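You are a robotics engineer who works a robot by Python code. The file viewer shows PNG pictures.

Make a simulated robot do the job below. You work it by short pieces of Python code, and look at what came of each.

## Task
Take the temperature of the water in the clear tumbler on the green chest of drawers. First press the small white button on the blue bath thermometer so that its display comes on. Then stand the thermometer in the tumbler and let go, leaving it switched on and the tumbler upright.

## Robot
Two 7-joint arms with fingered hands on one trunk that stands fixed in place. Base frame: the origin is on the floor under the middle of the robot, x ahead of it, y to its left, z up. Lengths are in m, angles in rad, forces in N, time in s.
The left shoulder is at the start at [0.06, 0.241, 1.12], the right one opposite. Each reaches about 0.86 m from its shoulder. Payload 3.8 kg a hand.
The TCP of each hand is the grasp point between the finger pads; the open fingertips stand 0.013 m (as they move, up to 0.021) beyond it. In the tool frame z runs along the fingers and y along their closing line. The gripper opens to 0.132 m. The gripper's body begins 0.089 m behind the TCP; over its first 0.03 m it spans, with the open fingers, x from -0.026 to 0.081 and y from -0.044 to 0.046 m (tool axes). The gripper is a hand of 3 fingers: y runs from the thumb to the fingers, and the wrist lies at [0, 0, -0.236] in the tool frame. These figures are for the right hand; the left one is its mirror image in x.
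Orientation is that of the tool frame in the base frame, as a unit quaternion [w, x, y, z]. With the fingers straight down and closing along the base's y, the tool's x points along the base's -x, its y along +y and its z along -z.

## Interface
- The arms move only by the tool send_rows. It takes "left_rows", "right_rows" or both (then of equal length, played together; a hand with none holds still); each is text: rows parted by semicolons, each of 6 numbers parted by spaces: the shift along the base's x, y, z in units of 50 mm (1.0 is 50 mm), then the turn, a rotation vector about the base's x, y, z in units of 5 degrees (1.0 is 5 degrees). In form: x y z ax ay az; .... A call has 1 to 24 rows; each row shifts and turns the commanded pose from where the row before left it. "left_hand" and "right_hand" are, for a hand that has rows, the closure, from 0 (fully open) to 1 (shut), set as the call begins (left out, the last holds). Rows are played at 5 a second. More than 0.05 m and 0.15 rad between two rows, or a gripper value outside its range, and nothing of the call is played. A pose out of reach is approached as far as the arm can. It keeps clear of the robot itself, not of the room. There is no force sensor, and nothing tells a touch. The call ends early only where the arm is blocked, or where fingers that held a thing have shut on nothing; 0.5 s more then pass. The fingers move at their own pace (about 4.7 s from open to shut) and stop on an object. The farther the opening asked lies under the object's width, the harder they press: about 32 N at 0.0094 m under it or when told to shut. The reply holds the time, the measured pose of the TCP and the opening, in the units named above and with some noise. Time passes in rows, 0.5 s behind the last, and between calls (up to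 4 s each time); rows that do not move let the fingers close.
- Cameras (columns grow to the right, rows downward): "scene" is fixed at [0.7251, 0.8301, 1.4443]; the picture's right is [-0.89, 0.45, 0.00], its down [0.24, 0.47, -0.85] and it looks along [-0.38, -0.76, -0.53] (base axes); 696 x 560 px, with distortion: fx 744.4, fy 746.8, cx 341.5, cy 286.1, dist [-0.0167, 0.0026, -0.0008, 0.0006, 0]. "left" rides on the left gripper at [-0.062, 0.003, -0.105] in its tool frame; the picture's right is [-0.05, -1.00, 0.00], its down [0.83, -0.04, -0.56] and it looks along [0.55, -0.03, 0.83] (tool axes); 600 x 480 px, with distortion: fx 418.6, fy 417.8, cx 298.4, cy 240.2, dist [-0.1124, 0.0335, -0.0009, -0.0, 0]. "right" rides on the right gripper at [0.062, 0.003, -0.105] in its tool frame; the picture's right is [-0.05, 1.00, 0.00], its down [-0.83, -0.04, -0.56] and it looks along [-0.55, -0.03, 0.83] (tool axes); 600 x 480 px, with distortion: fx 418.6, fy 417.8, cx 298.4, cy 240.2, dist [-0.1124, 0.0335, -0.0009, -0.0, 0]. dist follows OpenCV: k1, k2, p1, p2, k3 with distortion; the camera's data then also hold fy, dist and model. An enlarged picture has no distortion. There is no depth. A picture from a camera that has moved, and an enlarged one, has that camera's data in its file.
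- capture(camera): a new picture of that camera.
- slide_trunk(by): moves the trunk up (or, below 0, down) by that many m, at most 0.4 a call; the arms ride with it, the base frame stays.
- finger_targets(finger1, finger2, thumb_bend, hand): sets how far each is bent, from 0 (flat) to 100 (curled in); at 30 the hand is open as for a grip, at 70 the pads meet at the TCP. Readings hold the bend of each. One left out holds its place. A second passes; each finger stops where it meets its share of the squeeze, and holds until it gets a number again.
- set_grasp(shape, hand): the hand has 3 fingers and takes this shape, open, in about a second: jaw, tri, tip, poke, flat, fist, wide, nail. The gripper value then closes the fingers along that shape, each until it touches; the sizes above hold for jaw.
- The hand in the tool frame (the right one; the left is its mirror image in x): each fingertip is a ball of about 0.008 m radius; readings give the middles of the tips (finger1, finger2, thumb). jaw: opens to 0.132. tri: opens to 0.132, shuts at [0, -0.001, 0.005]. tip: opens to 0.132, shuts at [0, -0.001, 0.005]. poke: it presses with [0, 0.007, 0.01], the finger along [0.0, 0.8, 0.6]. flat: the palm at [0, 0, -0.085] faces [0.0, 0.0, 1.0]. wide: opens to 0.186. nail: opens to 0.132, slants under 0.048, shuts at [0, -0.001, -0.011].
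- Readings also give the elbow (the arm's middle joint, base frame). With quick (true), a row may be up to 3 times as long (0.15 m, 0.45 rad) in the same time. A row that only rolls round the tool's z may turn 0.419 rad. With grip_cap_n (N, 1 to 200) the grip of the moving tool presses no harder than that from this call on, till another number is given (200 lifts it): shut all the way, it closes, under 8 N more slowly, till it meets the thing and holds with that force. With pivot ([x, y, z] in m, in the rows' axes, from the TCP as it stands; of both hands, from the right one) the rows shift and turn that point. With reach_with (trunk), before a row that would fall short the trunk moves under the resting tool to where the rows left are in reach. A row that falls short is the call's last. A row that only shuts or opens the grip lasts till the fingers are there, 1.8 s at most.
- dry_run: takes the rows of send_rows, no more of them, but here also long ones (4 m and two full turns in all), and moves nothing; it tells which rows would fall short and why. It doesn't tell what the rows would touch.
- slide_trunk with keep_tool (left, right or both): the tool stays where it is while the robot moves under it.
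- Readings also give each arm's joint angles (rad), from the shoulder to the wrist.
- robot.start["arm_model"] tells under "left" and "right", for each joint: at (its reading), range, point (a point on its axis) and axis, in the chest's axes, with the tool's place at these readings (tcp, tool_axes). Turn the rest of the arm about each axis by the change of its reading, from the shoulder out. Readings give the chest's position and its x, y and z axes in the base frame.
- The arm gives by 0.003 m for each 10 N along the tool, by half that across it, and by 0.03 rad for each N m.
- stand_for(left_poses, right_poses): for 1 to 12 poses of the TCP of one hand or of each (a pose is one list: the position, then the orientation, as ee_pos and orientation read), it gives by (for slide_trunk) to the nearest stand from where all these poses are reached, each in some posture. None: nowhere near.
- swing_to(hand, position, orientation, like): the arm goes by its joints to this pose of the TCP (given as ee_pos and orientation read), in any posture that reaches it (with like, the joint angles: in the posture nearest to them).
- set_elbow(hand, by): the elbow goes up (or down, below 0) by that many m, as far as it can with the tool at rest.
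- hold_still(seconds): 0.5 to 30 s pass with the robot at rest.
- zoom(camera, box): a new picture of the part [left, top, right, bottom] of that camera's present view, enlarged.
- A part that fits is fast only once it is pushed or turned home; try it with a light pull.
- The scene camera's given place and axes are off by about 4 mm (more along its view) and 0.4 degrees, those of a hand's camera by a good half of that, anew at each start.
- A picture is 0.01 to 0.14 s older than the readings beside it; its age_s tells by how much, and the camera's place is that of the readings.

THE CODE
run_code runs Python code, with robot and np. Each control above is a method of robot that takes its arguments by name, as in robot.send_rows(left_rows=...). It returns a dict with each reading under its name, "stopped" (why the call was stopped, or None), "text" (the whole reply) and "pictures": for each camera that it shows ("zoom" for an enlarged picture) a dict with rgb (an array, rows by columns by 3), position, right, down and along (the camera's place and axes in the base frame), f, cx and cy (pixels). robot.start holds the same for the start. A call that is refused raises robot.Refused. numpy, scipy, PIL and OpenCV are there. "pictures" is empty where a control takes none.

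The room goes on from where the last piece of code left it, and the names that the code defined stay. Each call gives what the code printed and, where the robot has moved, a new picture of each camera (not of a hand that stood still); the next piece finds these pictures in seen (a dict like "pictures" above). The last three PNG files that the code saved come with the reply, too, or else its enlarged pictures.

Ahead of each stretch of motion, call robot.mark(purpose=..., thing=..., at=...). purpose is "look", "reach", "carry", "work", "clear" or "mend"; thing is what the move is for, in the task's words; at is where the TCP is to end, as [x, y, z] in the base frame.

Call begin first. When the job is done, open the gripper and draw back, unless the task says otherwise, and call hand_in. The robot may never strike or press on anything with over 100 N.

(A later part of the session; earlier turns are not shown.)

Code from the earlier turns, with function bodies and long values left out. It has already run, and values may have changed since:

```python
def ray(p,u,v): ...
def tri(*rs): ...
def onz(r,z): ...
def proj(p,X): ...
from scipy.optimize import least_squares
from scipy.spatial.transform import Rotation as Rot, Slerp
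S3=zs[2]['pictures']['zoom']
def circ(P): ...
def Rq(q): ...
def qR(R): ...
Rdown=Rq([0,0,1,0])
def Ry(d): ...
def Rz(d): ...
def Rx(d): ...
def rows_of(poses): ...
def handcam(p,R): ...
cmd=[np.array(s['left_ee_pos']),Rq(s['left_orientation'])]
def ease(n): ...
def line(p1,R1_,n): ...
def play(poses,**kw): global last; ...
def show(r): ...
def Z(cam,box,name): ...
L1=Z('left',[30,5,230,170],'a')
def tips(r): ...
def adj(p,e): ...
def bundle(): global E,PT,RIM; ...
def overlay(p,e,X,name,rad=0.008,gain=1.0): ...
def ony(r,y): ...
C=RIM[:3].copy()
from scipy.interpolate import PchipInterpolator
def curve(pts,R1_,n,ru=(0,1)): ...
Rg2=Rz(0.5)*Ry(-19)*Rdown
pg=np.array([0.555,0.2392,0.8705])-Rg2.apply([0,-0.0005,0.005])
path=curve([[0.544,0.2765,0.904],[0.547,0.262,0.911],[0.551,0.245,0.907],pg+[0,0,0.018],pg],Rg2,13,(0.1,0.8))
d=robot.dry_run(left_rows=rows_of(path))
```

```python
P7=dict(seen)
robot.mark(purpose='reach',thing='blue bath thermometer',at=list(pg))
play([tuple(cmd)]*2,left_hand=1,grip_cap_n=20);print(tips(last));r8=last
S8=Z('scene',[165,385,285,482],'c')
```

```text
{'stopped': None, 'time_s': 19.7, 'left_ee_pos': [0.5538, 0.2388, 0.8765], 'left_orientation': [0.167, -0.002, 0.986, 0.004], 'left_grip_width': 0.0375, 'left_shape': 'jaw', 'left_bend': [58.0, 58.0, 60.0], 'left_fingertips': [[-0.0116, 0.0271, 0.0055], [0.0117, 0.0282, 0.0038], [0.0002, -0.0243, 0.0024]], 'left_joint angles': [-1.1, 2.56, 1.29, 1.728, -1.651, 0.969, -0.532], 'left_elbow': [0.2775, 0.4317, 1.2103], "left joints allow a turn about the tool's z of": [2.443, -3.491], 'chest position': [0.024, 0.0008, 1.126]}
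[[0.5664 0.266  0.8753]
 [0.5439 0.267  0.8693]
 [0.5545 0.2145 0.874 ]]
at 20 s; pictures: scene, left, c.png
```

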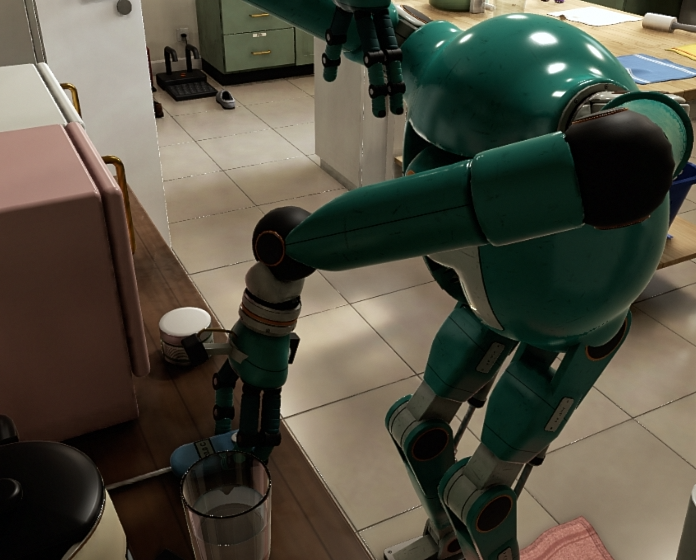

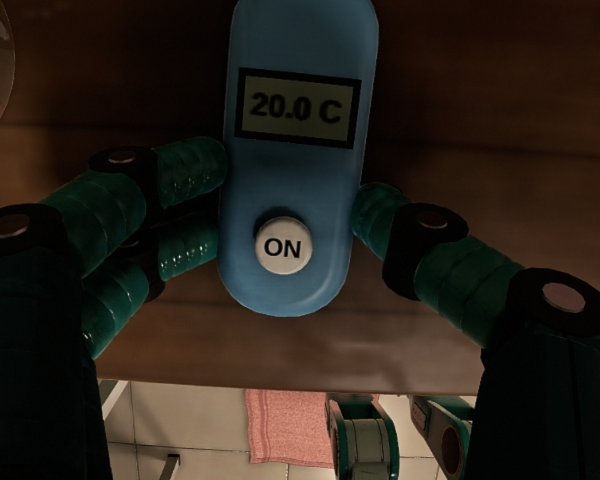

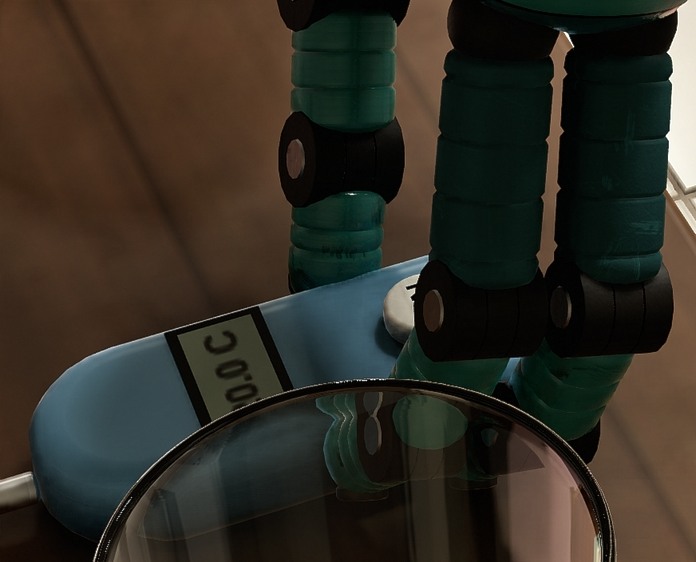

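```python
P8=dict(seen)
robot.mark(purpose='carry',thing='blue bath thermometer',at=[0.614,0.34,1.0])
play(line(pg+[0,0.003,0.03],Rg2,4));print(tips(last));r9=last
L9=Z('left',[160,50,440,274],'b');S9=Z('scene',[80,380,260,525],'c');R9=Z('right',[400,220,560,400],'a')
```

```text
{'stopped': None, 'time_s': 21.0, 'left_ee_pos': [0.5524, 0.2452, 0.9057], 'left_orientation': [0.166, -0.003, 0.986, -0.001], 'left_grip_width': 0.036, 'left_shape': 'jaw', 'left_bend': [59.0, 58.0, 60.0], 'left_fingertips': [[-0.012, 0.0267, 0.0062], [0.0117, 0.0282, 0.0038], [-0.0001, -0.024, 0.0037]], 'left_joint angles': [-0.944, 2.543, 1.169, 1.738, -1.534, 0.949, -0.581], 'left_elbow': [0.2711, 0.4313, 1.2384], "left joints allow a turn about the tool's z of": [2.443, -3.491], 'chest position': [0.0244, -0.0008, 1.1265]}
[[0.5656 0.272  0.9037]
 [0.5424 0.2733 0.8982]
 [0.5538 0.2212 0.9023]]
at 21 s; pictures: scene, left, b.png, c.png, a.png
```

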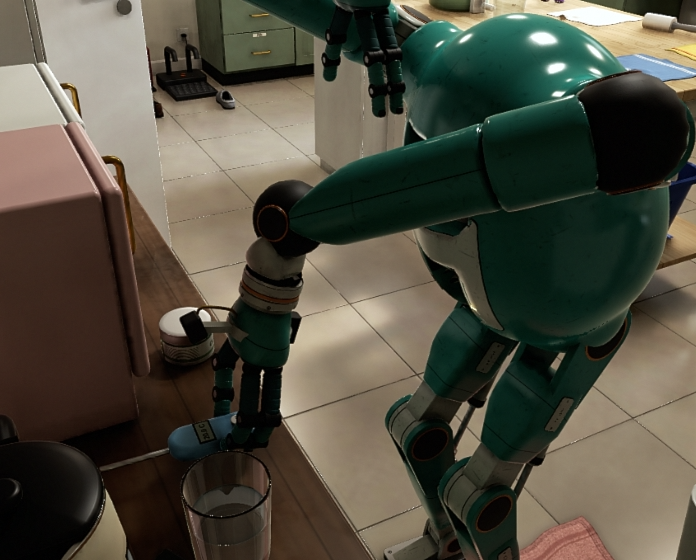

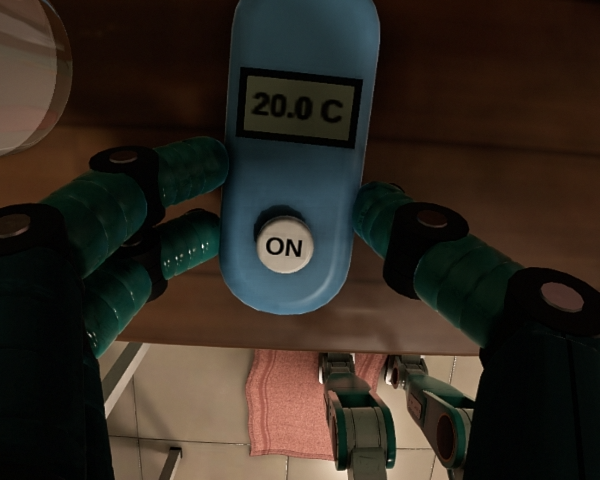

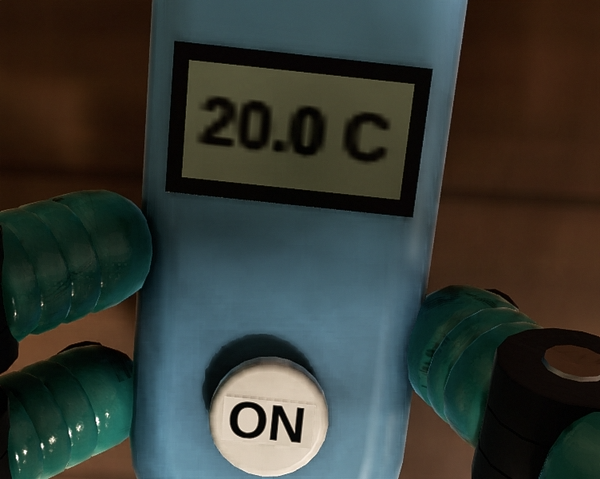

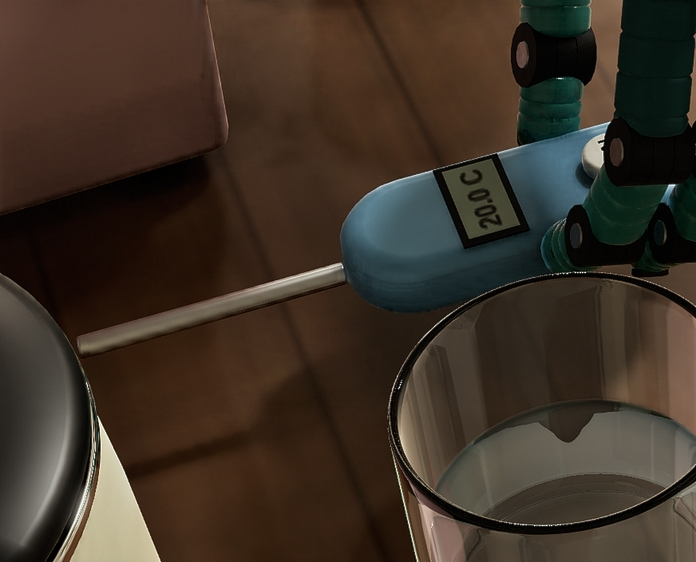

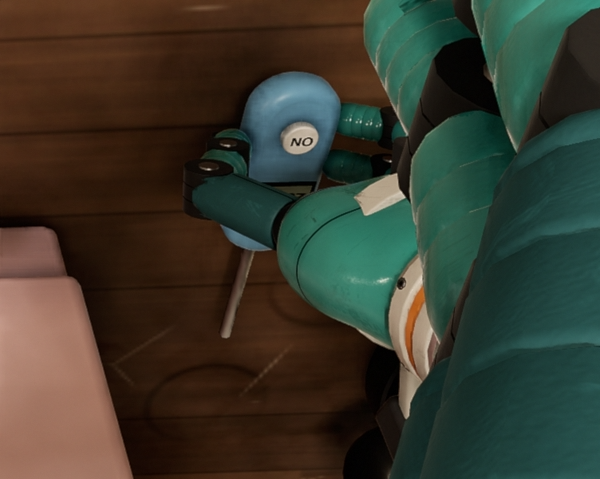

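```python
tipW,e=tri(ray(adj(S9,E[0]),79,346),ray(adj(R9,E[2]),226,335));print(tipW,e)
rootW,e=tri(ray(adj(S9,E[0]),345,273),ray(adj(R9,E[2]),249,247));print(rootW,e)
cs=[tri(ray(adj(S9,E[0]),*a),ray(adj(L9,E[1]),*b)) for a,b in [((433,170),(433,68.5)),((497,153),(413.5,217)),((465,249),(174,41)),((530,231),(165,191))]]
print(cs)
cs=np.array([c[0] for c in cs]);ax=(cs[0]+cs[2]-cs[1]-cs[3]);ax/=np.linalg.norm(ax);lat=cs[2]+cs[3]-cs[0]-cs[1];lat/=np.linalg.norm(lat);print(ax,lat)
print(L9['position'],np.array(r9['left_ee_pos'])+Rq(r9['left_orientation']).apply([-0.062,0.003,-0.105]),cmd[0])
# tumbler interior circles: height and radius for a circle centred on the axis
def coax(p,e,us):
    q=adj(p,e)
    f=lambda x:[np.hypot(*(onz(ray(q,*u),x[0])[:2]-C[:2]))-x[1] for u in us]
    o=least_squares(f,[0.9,0.035]);return o.x,np.std(o.fun)
print('water L',coax(L1,E[1],[(187,280),(200,210),(250,152),(325,131),(390,145),(205,350),(260,412)]))
print('water S',coax(S3,E[0],[(290,490),(180,455),(146,375),(420,460),(350,205),(230,232)]))
print('floor L',coax(L1,E[1],[(240,295),(255,230),(300,185),(365,170),(250,355),(285,405)]),coax(L1,E[1],[(252,300),(268,238),(310,195),(370,179),(262,355),(300,408)]))
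print('base L',coax(L1,E[1],[(526,320),(517,375),(490,415),(445,440)]))
print('rim inner',coax(L1,E[1],[(82,230),(245,63),(453,260),(290,439),(140,100),(390,398)]))
```

```text
[0.6894 0.2382 0.8976] [0.0009, 0.0009]
[0.6218 0.2404 0.8973] [0.0016, 0.0016]
[(array([0.5903, 0.2277, 0.91  ]), [0.0002, 0.0002]), (array([0.5724, 0.2284, 0.9095]), [0.0002, 0.0002]), (array([0.5918, 0.2596, 0.9085]), [0.0002, 0.0002]), (array([0.5739, 0.2605, 0.9081]), [0.0003, 0.0003])]
[ 0.9988 -0.0432  0.0237] [ 0.0455  0.9979 -0.0467]
[0.5774 0.2464 1.0242] [0.5766 0.2487 1.0252] [0.5534 0.2427 0.9052]
water L (array([0.9149, 0.0356]), np.float64(0.00019693860664711141))
water S (array([0.9148, 0.0357]), np.float64(0.000753362306568174))
floor L (array([0.8884, 0.0349]), np.float64(0.00042739029126345155)) (array([0.8818, 0.0343]), np.float64(0.00033914493441659184))
base L (array([0.8582, 0.0345]), np.float64(6.316193011994191e-05))
rim inner (array([0.9533, 0.0374]), np.float64(0.00037800841816493117))
at 21 s; pictures: none, as the robot has not moved
```

```python
axW=np.array([0.999,-0.04,0.006]);axW/=np.linalg.norm(axW);latW=lat-axW*(lat@axW);latW/=np.linalg.norm(latW)
Robj=Rot.from_matrix(np.stack([axW,latW,np.cross(axW,latW)],1))
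RoT=cmd[1].inv()*Robj;tipT=cmd[1].inv().apply(np.array([0.690,0.2384,0.8978])-cmd[0])
def thermo_pts(p,R):
    Ro=R*RoT;tp=p+R.apply(tipT)
    pts=[(tp+Ro.apply([-a,0,0]),0.003) for a in np.linspace(0,0.07,8)]
    pts+=[(tp+Ro.apply([-a,b,0]),0.011) for a in np.linspace(0.088,0.152,17) for b in(-0.0105,0.0105)]
    return pts
def d_glass(X):
    r=np.hypot(*(X[:2]-C[:2]));a=np.array([0.0338,0.858]);b=np.array([0.0387,0.952]);q=np.array([r,X[2]])
    u=np.clip((q-a)@(b-a)/((b-a)@(b-a)),0,1);return np.linalg.norm(q-a-u*(b-a))-0.0014
def d_kettle(X): return np.hypot(max(np.hypot(X[0]-0.768,X[1]-0.40)-0.09,0),max(X[2]-1.09,0))
def d_fridge(X): return np.linalg.norm([max(0.61-X[0],0),max(X[1]-0.15,0),max(X[2]-1.16,0)])
def check(path):
    for p,R in path:
        pts=thermo_pts(p,R)+[(p+R.apply(v),rr) for v,rr in [([-0.065,0,-0.105],0.025),([0,0,-0.12],0.05),([-0.012,0.027,0.005],0.008),([0,-0.025,0.004],0.008),([-0.012,0.05,-0.04],0.014)]]
        print(p,pts[0][0],[round(min(f(X)-rr for X,rr in pts),4) for f in(d_glass,d_kettle,d_fridge)])
psi=125;u=Rz(psi).apply([1,0,0])
Rf=Rz(psi)*Ry(62)*RoT.inv()
pv=C+0.006*u+[0,0,0.022]-Rf.apply(tipT);pf=C+0.026*u+[0,0,-0.081]-Rf.apply(tipT)
path=curve([[0.557,0.247,0.97],[0.58,0.272,1.06],[0.607,0.30,1.098],pv],Rf,24,(0.0,1))
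# turn on its own even schedule
R0=cmd[1];rv=(Rf*R0.inv()).as_rotvec();w=np.array([0,0.1,0.3,0.55,0.8]+[1]*16+[0.8,0.5,0.2]);w=np.r_[0,np.cumsum(w)/w.sum()]
print(np.linalg.norm(rv),np.diff(w).max()*np.linalg.norm(rv))
Pw=np.array([cmd[0],[0.557,0.247,0.97],[0.58,0.272,1.06],[0.607,0.30,1.098],pv]);f=PchipInterpolator([0,0.22,0.52,0.78,1],Pw)
tt=np.array([0.4,0.8]+[1]*20+[0.7,0.3]);tt=np.r_[0,np.cumsum(tt)/tt.sum()]
path=[(f(a),Rot.from_rotvec(rv*b)*R0) for a,b in zip(tt,w)]
check(path+[(pv+(pf-pv)*a,Rf) for a in(0.25,0.5,0.75,1)])
print(robot.dry_run(left_rows=rows_of(path))['text'])
print(robot.dry_run(left_rows=rows_of(path[::2]+[(pf,Rf),(pf-0.12*Rf.apply([0,0,1]),Rf)]))['text'])
```

```text
2.339356463714605 0.12152501110205743
[0.5534 0.2427 0.9052] [0.69   0.2384 0.8978] [np.float64(0.0308), np.float64(0.0864), np.float64(0.0709)]
[0.5534 0.2427 0.9105] [0.69   0.2384 0.9031] [np.float64(0.0306), np.float64(0.0864), np.float64(0.0709)]
[0.5537 0.243  0.921 ] [0.6903 0.2401 0.9132] [np.float64(0.0314), np.float64(0.0848), np.float64(0.0716)]
[0.5543 0.2438 0.9343] [0.6909 0.2448 0.925 ] [np.float64(0.0348), np.float64(0.0803), np.float64(0.0736)]
[0.5551 0.2448 0.9475] [0.6913 0.253  0.9355] [np.float64(0.0403), np.float64(0.0728), np.float64(0.077)]
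[0.5562 0.2461 0.9609] [0.6909 0.2645 0.9443] [np.float64(0.0471), np.float64(0.0629), np.float64(0.0781)]
[0.5574 0.2475 0.9743] [0.6889 0.2782 0.9517] [np.float64(0.0447), np.float64(0.0523), np.float64(0.0779)]
[0.5595 0.2498 0.9887] [0.6864 0.292  0.9594] [np.float64(0.0419), np.float64(0.0424), np.float64(0.0786)]
[0.5625 0.2531 1.0037] [0.6835 0.3058 0.9672] [np.float64(0.042), np.float64(0.0336), np.float64(0.0804)]
[0.5661 0.2571 1.0186] [0.6799 0.3192 0.9747] [np.float64(0.0452), np.float64(0.0265), np.float64(0.0835)]
[0.5702 0.2615 1.0329] [0.6756 0.3318 0.9812] [np.float64(0.0468), np.float64(0.0218), np.float64(0.0877)]
[0.5744 0.266  1.0459] [0.6705 0.3432 0.9863] [np.float64(0.0454), np.float64(0.0198), np.float64(0.0929)]
[0.5786 0.2705 1.0568] [0.6644 0.3531 0.9894] [np.float64(0.0429), np.float64(0.0207), np.float64(0.0961)]
[0.5827 0.2749 1.0658] [0.6575 0.3614 0.9906] [np.float64(0.0397), np.float64(0.024), np.float64(0.0985)]
[0.5872 0.2796 1.0748] [0.6504 0.3684 0.992 ] [np.float64(0.0381), np.float64(0.0287), np.float64(0.1019)]
[0.592  0.2845 1.0831] [0.6432 0.374  0.9931] [np.float64(0.0375), np.float64(0.0345), np.float64(0.1063)]
[0.5969 0.2895 1.0902] [0.6359 0.3781 0.9934] [np.float64(0.037), np.float64(0.0409), np.float64(0.1114)]
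[0.6018 0.2946 1.0954] [0.6285 0.3805 0.9922] [np.float64(0.036), np.float64(0.0479), np.float64(0.1173)]
[0.6065 0.2994 1.0979] [0.621  0.3813 0.9891] [np.float64(0.0339), np.float64(0.0552), np.float64(0.1216)]
[0.6109 0.3042 1.0985] [0.6136 0.3803 0.9848] [np.float64(0.0319), np.float64(0.0606), np.float64(0.1251)]
[0.6153 0.3089 1.099 ] [0.6066 0.3779 0.9811] [np.float64(0.0319), np.float64(0.0563), np.float64(0.129)]
[0.6197 0.3135 1.0993] [0.6002 0.3741 0.9781] [np.float64(0.0337), np.float64(0.0494), np.float64(0.1335)]
[0.6239 0.3182 1.0995] [0.5965 0.3711 0.9763] [np.float64(0.035), np.float64(0.0431), np.float64(0.1382)]
[0.6269 0.3214 1.0996] [0.5947 0.3692 0.9754] [np.float64(0.0355), np.float64(0.0389), np.float64(0.1416)]
[0.6281 0.3228 1.0996] [0.5942 0.3685 0.9751] [np.float64(0.0356), np.float64(0.0372), np.float64(0.143)]
[0.6252 0.3268 1.0739] [0.5913 0.3726 0.9494] [np.float64(0.0231), np.float64(0.0375), np.float64(0.1471)]
[0.6224 0.3309 1.0481] [0.5884 0.3767 0.9236] [np.float64(0.0168), np.float64(0.0383), np.float64(0.1512)]
[0.6195 0.335  1.0224] [0.5856 0.3808 0.8979] [np.float64(0.0105), np.float64(0.0392), np.float64(0.1553)]
[0.6166 0.3391 0.9966] [0.5827 0.3849 0.8721] [np.float64(0.0041), np.float64(0.0404), np.float64(0.1594)]
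every row is in reach
left fingertips at the last pose, as now bent (base frame): [[0.602, 0.311, 1.088], [0.61, 0.297, 1.106], [0.649, 0.333, 1.095]]
every row is in reach
left fingertips at the last pose, as now bent (base frame): [[0.549, 0.399, 1.072], [0.557, 0.385, 1.09], [0.596, 0.421, 1.079]]
at 21 s; pictures: scene
```

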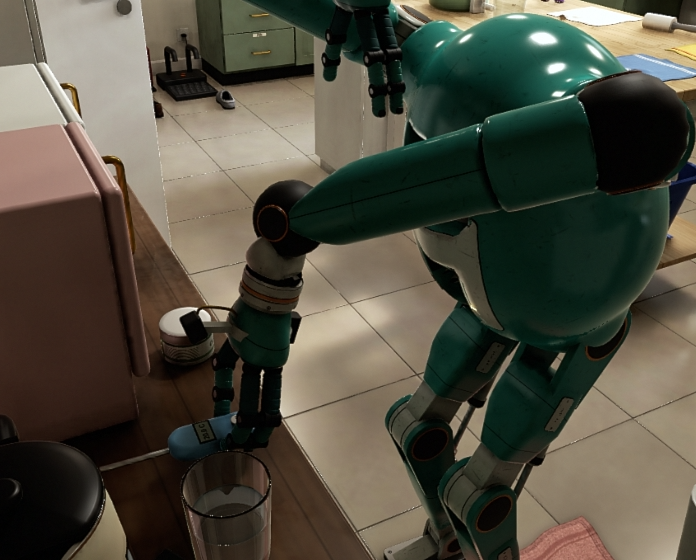

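```python
robot.mark(purpose='carry',thing='blue bath thermometer to the clear tumbler',at=list(pf))
play(path);r10=last;print(cmd[0],qR(cmd[1]))
S10=Z('scene',[120,330,330,560],'c');R10=Z('right',[420,260,600,480],'a')
```

```text
{'stopped': None, 'time_s': 26.2, 'left_ee_pos': [0.6255, 0.322, 1.1007], 'left_orientation': [0.199, 0.826, -0.427, 0.31], 'left_grip_width': 0.036, 'left_shape': 'jaw', 'left_bend': [59.0, 58.0, 60.0], 'left_fingertips': [[-0.012, 0.0267, 0.0062], [0.0117, 0.0282, 0.0038], [-0.0001, -0.024, 0.0037]], 'left_joint angles': [-0.937, 2.449, 1.279, 0.942, -0.476, 1.229, 0.565], 'left_elbow': [0.2518, 0.4508, 1.2444], "left joints allow a turn about the tool's z of": [3.665, -2.618], 'chest position': [0.0245, 0.0, 1.126]}
[0.6281 0.3228 1.0996] [np.float64(-0.20006565009735988), np.float64(-0.8255736364393967), np.float64(0.4259854974322361), np.float64(-0.31134910060053483)]
at 26 s; pictures: scene, left, c.png, a.png
```

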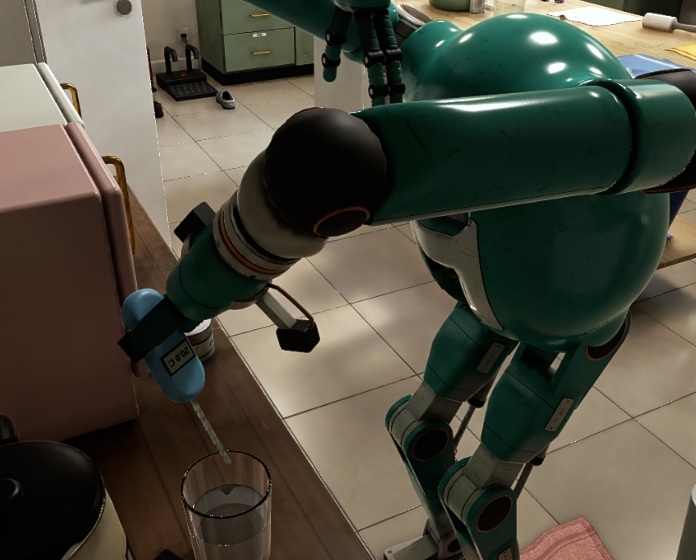

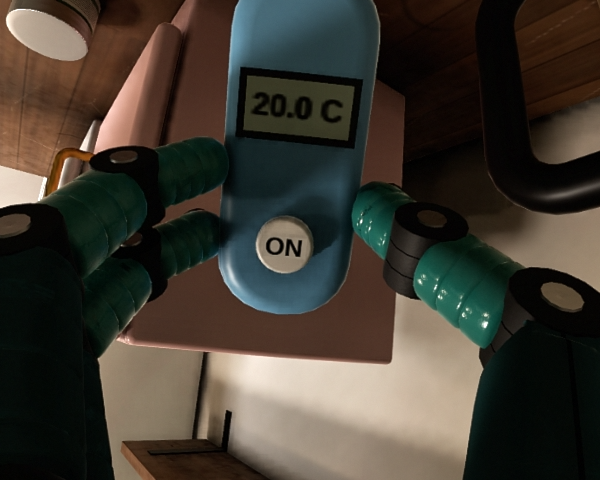

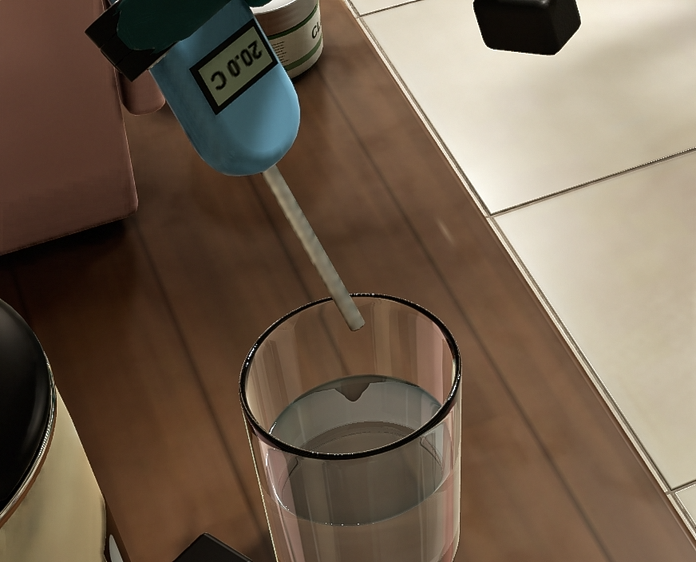

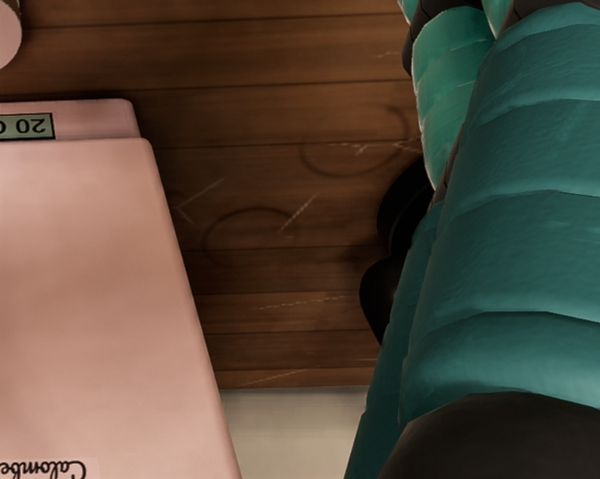

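```python
P10=dict(seen)
for p,R in (tuple(cmd),(np.array(r10['left_ee_pos']),Rq(r10['left_orientation']))):
    tp=thermo_pts(p,R);print(tp[0][0],proj(adj(S10,E[0]),[tp[0][0],tp[7][0]]).ravel(),'seen tip (358,326)')
print(P10['left']['position'],cmd[0]+cmd[1].apply([-0.062,0.003,-0.105]))
print('handle',tri(ray(adj(P10['left'],E[1]),515,180),ray(adj(R10,E[2]),380,285),ray(adj(P10['scene'],E[0]),2,428)))
pf2=pf+0.001*u
print([pf2+Rf.apply(v) for v in ([0,-0.04,0.004],[0,-0.06,-0.04],[-0.012,0.04,0.004],[-0.012,0.06,-0.04],[-0.081,0,-0.089])])
```

```text
[0.5942 0.3685 0.9751] [359.6972 334.6211 267.2544 171.0261] seen tip (358,326)
[0.5915 0.3682 0.9764] [366.4339 328.9658 273.9807 165.2302] seen tip (358,326)
[0.5623 0.4174 1.1333] [0.5621 0.4195 1.1336]
handle (array([0.75  , 0.2997, 1.0066]), [0.0427, 0.0592, 0.0222])
[array([0.6506, 0.3599, 0.9911]), array([0.652 , 0.3972, 1.0217]), array([0.579 , 0.3222, 0.9881]), array([0.5473, 0.3373, 1.0213]), array([0.5496, 0.4398, 1.0058])]
at 26 s; pictures: none, as the robot has not moved
```

```python
def refr(r,n,zw=0.9149):
    X=onz(r,zw);d=r[1].copy();d[:2]/=n;d[2]=-np.sqrt(1-d[0]**2-d[1]**2);return X,d
def coax2(sets,n):
    f=lambda x:[np.hypot(*(onz(refr(ray(adj(p,e),*u_),n),x[0])[:2]-C[:2]))-x[1] for p,e,us in sets for u_ in us]
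    o=least_squares(f,[0.88,0.035]);return o.x,round(float(np.std(o.fun)),5)
A_L=(L1,E[1],[(240,295),(255,230),(300,185),(365,170),(250,355),(285,405)]);B_L=(L1,E[1],[(252,300),(268,238),(310,195),(370,179),(262,355),(300,408)])
A_S=(S3,E[0],[(340,294),(280,301),(230,324),(410,302)]);B_S=(S3,E[0],[(340,313),(280,321),(235,343),(400,320)])
for n in (1,1.33,1.5):
    print(n,coax2([A_L],n),coax2([A_L,A_S],n),coax2([B_L],n),coax2([B_L,B_S],n))
Sg=Z('scene',[170,465,285,560],'a')
```

```text
1 (array([0.8884, 0.0349]), 0.00043) (array([0.8917, 0.0338]), 0.00054) (array([0.8818, 0.0343]), 0.00034) (array([0.8871, 0.0326]), 0.0006)
1.33 (array([0.8775, 0.0351]), 0.00043) (array([0.8759, 0.0355]), 0.00048) (array([0.8684, 0.0345]), 0.00034) (array([0.8685, 0.0345]), 0.00046)
1.5 (array([0.8721, 0.0351]), 0.00042) (array([0.8684, 0.0359]), 0.0005) (array([0.8618, 0.0345]), 0.00033) (array([0.8597, 0.035 ]), 0.00047)
at 26 s; pictures: a.png
```

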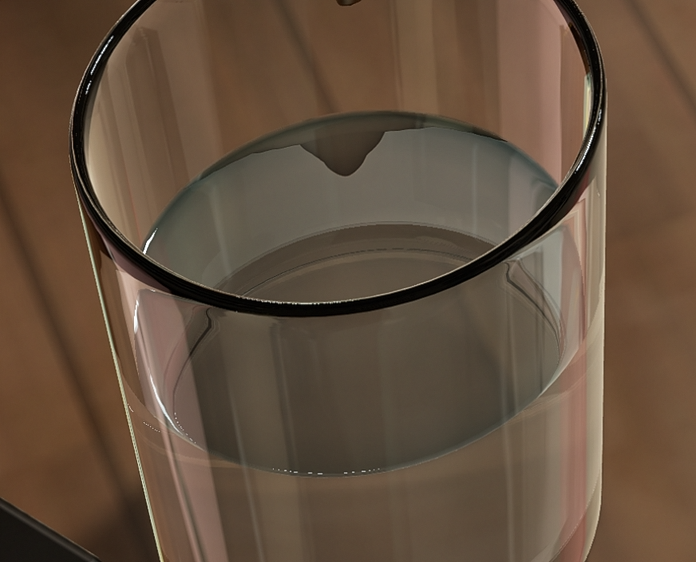

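```python
Rf2=Rz(psi)*Ry(60)*RoT.inv()
pf=C+0.0275*u+[0,0.001,0.8715-C[2]]-Rf2.apply(tipT)
path=line(pf,Rf2,13);check(path[-5:])
d=robot.dry_run(left_rows=rows_of(path));print(d['text'])
if 'every row' in d['text']:
    robot.mark(purpose='carry',thing='blue bath thermometer into the clear tumbler',at=list(pf))
    play(path);r11=last;print(cmd[0])
    S11=Z('scene',[120,400,300,560],'c');L11=Z('left',[160,0,460,240],'b')
```

```text
[0.6205 0.3344 1.0178] [0.5846 0.3829 0.8949] [np.float64(0.008), np.float64(0.0386), np.float64(0.1545)]
[0.6196 0.3358 1.0082] [0.5835 0.3846 0.8855] [np.float64(0.0055), np.float64(0.0389), np.float64(0.1558)]
[0.6189 0.3369 1.0007] [0.5826 0.3859 0.8781] [np.float64(0.0035), np.float64(0.0392), np.float64(0.1569)]
[0.6184 0.3376 0.9957] [0.5821 0.3868 0.8732] [np.float64(0.0022), np.float64(0.0393), np.float64(0.1576)]
[0.6183 0.3378 0.9939] [0.5818 0.3871 0.8715] [np.float64(0.0018), np.float64(0.0394), np.float64(0.1578)]
every row is in reach
left fingertips at the last pose, as now bent (base frame): [[0.592, 0.326, 0.983], [0.6, 0.312, 1.0], [0.639, 0.349, 0.989]]
{'stopped': None, 'time_s': 29.1, 'left_ee_pos': [0.6154, 0.3378, 0.9941], 'left_orientation': [0.193, 0.83, -0.429, 0.298], 'left_grip_width': 0.0359, 'left_shape': 'jaw', 'left_bend': [59.0, 58.0, 60.0], 'left_fingertips': [[-0.0119, 0.0252, 0.0054], [0.0117, 0.0282, 0.0038], [-0.0001, -0.024, 0.0037]], 'left_joint angles': [-1.016, 2.419, 1.086, 1.091, -0.325, 1.018, 0.382], 'left_elbow': [0.2434, 0.4611, 1.2251], "left joints allow a turn about the tool's z of": [3.491, -2.793], 'chest position': [0.0245, 0.0001, 1.1256]}
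[0.6183 0.3378 0.9939]
at 29 s; pictures: scene, left, c.png, b.png
```

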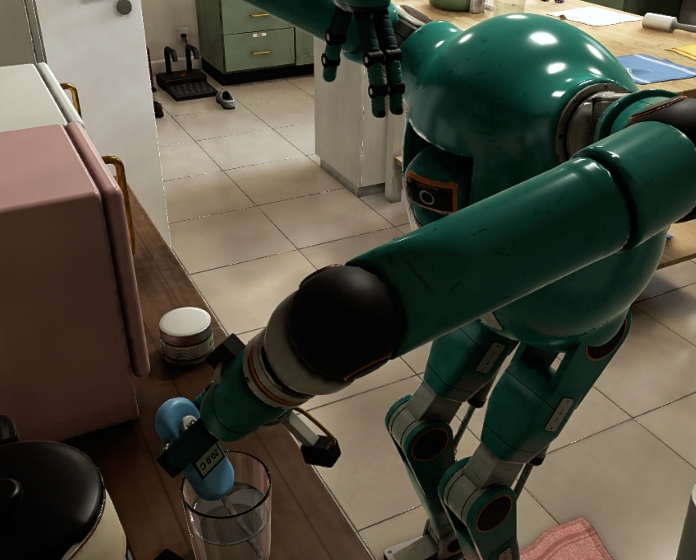

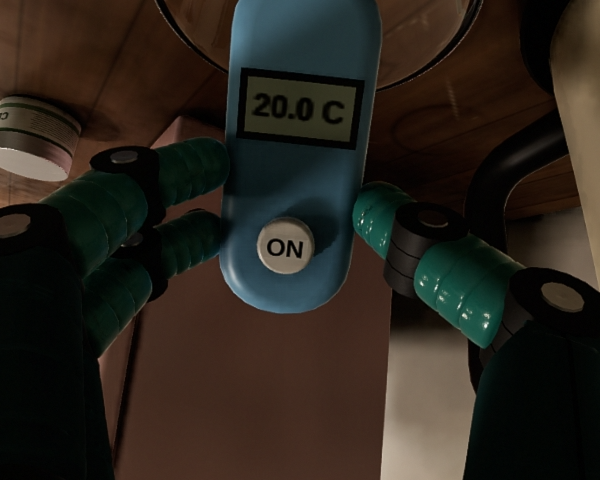

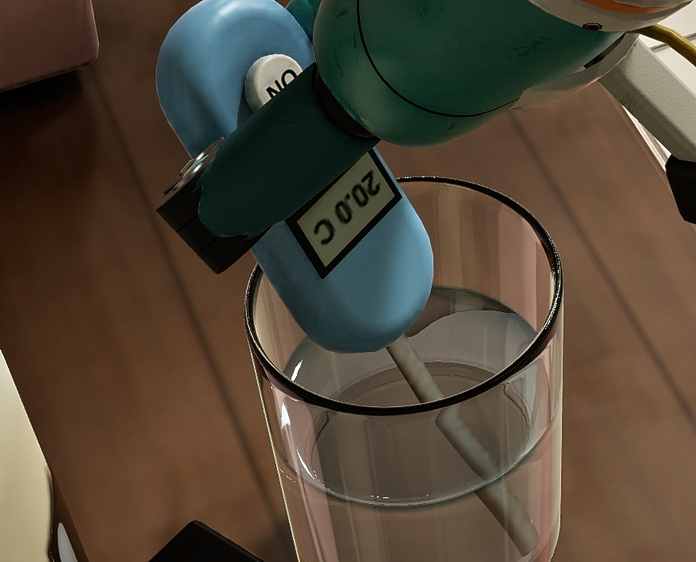

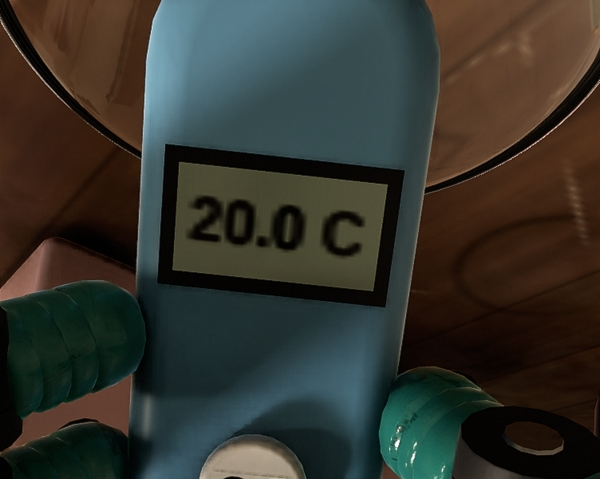

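```python
P11=dict(seen)
rim11=[(245,305),(262,360),(320,403),(390,415),(470,395),(535,345),(563,270),(545,222),(490,187),(430,176)]
print(circ(np.array([onz(ray(adj(S11,E[0]),*a),C[2]) for a in rim11])),C)
cs=[tri(ray(adj(S11,E[0]),*a),ray(adj(L11,E[1]),*b)) for a,b in [((324,279),(404,170)),((285,220),(386,307)),((403,196),(165,144))]];print(cs)
cs=np.array([c[0] for c in cs]);a=cs[0]-cs[1];a/=np.linalg.norm(a);b=cs[2]-cs[0];b/=np.linalg.norm(b)
Ro=Rf2*RoT;print(a,b,Ro.as_matrix().T)
tipE=(cs[0]+cs[2])/2+Ro.apply([0.099,0,-0.012]);print('tip',tipE,np.hypot(*(tipE-C)[:2]))
pe=tipE-Rf2.apply(tipT);print(pe,np.array([d_glass(X)-rr for X,rr in thermo_pts(pe,Rf2)]))
```

```text
(array([0.5971, 0.3628]), np.float64(0.03989437532871632), np.float64(0.00039750985584326024)) [0.5976 0.3636 0.9531]
[(array([0.6164, 0.3602, 0.9625]), [0.0004, 0.0004]), (array([0.6223, 0.352 , 0.9782]), [0.0003, 0.0003]), (array([0.5892, 0.3411, 0.9621]), [0.0002, 0.0002])]
[-0.3166  0.4377 -0.8415] [-0.8194 -0.5731 -0.0117] [[-0.2868  0.4096 -0.866 ]
 [-0.8192 -0.5736  0.    ]
 [-0.4967  0.7094  0.5   ]]
tip [0.5804 0.3827 0.8706] 0.025729542637944733
[0.6168 0.3334 0.993 ] [ 0.0043  0.0097  0.0151  0.0204  0.0254  0.0291  0.0272  0.0232  0.0061
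  0.003   0.0044  0.0016  0.0028  0.0001  0.0017 -0.0005  0.0018  0.
  0.0029  0.0017  0.0048  0.0041  0.0074  0.007   0.0104  0.0102  0.0136
  0.0136  0.017   0.0171  0.0206  0.0207  0.0242  0.0244  0.0279  0.0282
  0.0317  0.032   0.0355  0.0358  0.0393  0.0396]
at 29 s; pictures: none, as the robot has not moved
```

```python
pb=pf-0.12*Rf2.apply([0,0,1])+[-0.02,0,0.01]
robot.mark(purpose='clear',thing='blue bath thermometer',at=list(pb))
play([tuple(cmd)]*2,left_hand=0.45);print(tips(last))
S12=Z('scene',[120,385,300,560],'c')
```

```text
{'stopped': None, 'time_s': 30.4, 'left_ee_pos': [0.6154, 0.3377, 0.9932], 'left_orientation': [0.192, 0.831, -0.429, 0.298], 'left_grip_width': 0.0725, 'left_shape': 'jaw', 'left_bend': [48.0, 48.0, 48.0], 'left_fingertips': [[-0.0121, 0.0443, 0.0062], [0.0114, 0.0451, 0.004], [0.0005, -0.0453, 0.005]], 'left_joint angles': [-1.016, 2.419, 1.084, 1.091, -0.326, 1.018, 0.382], 'left_elbow': [0.2467, 0.4639, 1.2296], "left joints allow a turn about the tool's z of": [3.491, -2.793], 'chest position': [0.0247, 0.0002, 1.1255]}
[[0.5753 0.3166 0.9834]
 [0.5846 0.3034 1.0006]
 [0.6548 0.3598 0.9869]]
at 30 s; pictures: scene, left, c.png
```

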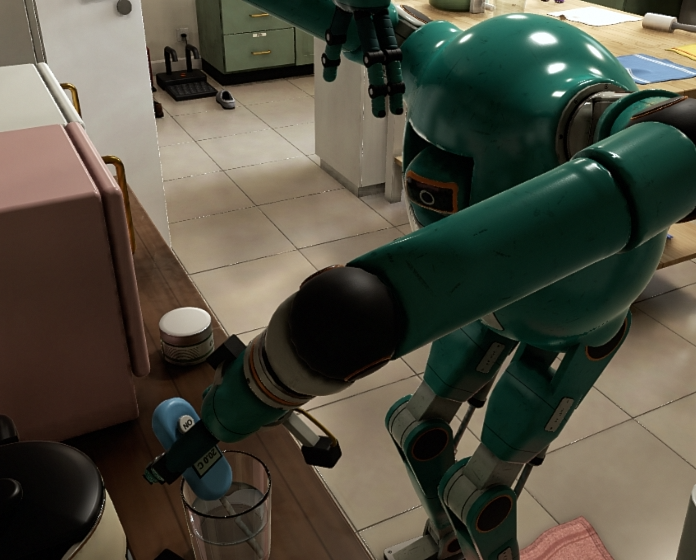

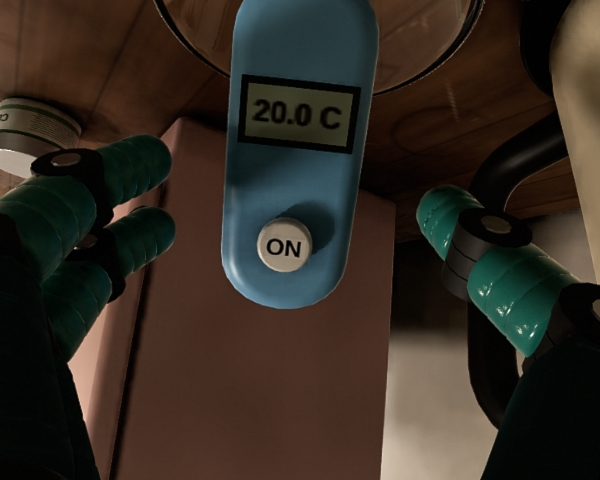

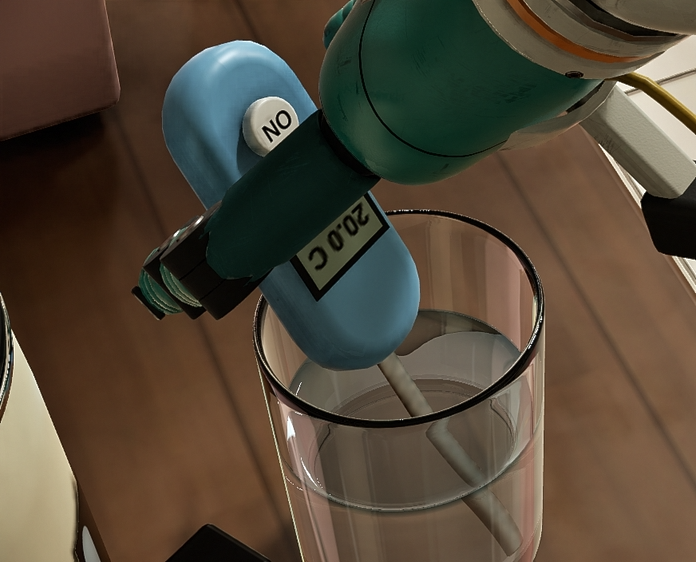

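```python
pb=pf-0.13*Rf2.apply([0,0,1])+[-0.025,0,0.025]
path=line(pb,Rf2,10)
d=robot.dry_run(left_rows=rows_of(path));print(d['text'])
if 'every row' in d['text']:
    robot.mark(purpose='clear',thing='blue bath thermometer',at=list(pb))
    play(path,left_hand=0)
    S13=Z('scene',[120,385,300,560],'c')
```

```text
every row is in reach
left fingertips at the last pose, as now bent (base frame): [[0.51, 0.392, 1.106], [0.52, 0.378, 1.123], [0.588, 0.436, 1.11]]
{'stopped': None, 'time_s': 32.8, 'left_ee_pos': [0.5491, 0.4121, 1.117], 'left_orientation': [0.192, 0.831, -0.429, 0.298], 'left_grip_width': 0.1312, 'left_shape': 'jaw', 'left_bend': [30.0, 30.0, 27.0], 'left_fingertips': [[-0.0123, 0.0738, 0.005], [0.0124, 0.0737, 0.0057], [0.0, -0.0761, 0.0038]], 'left_joint angles': [-0.686, 2.19, 1.031, 1.096, -0.475, 1.344, 0.494], 'left_elbow': [0.1771, 0.5004, 1.2551], "left joints allow a turn about the tool's z of": [3.491, -2.618], 'chest position': [0.0248, 0.0002, 1.1255]}
at 33 s; pictures: scene, left, c.png
```

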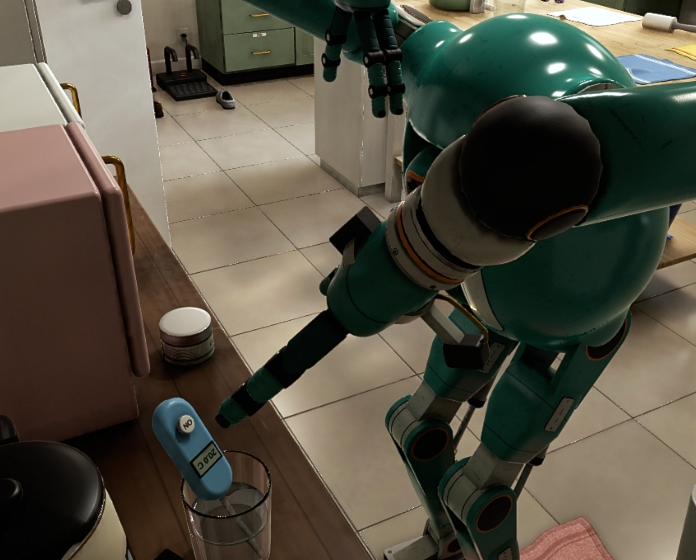

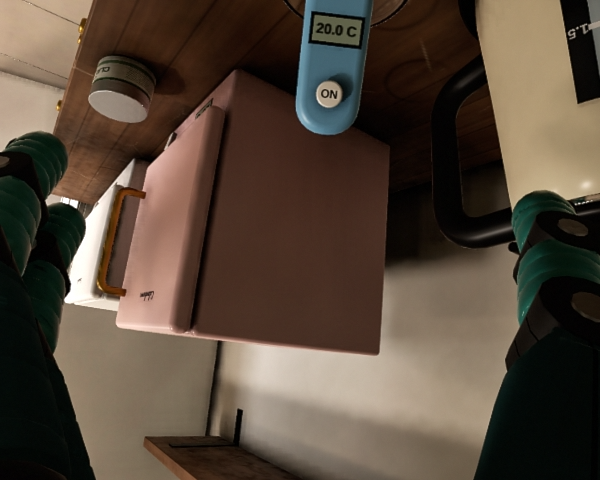

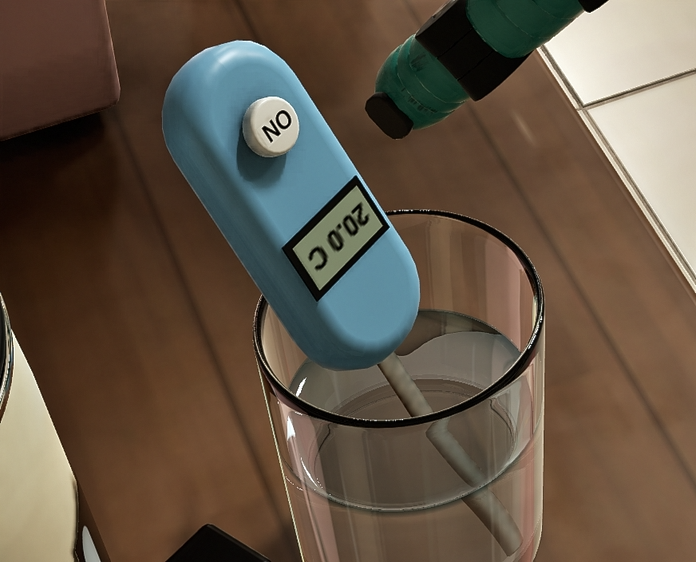

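Request:
hand_in()

```text
Handed in.
```

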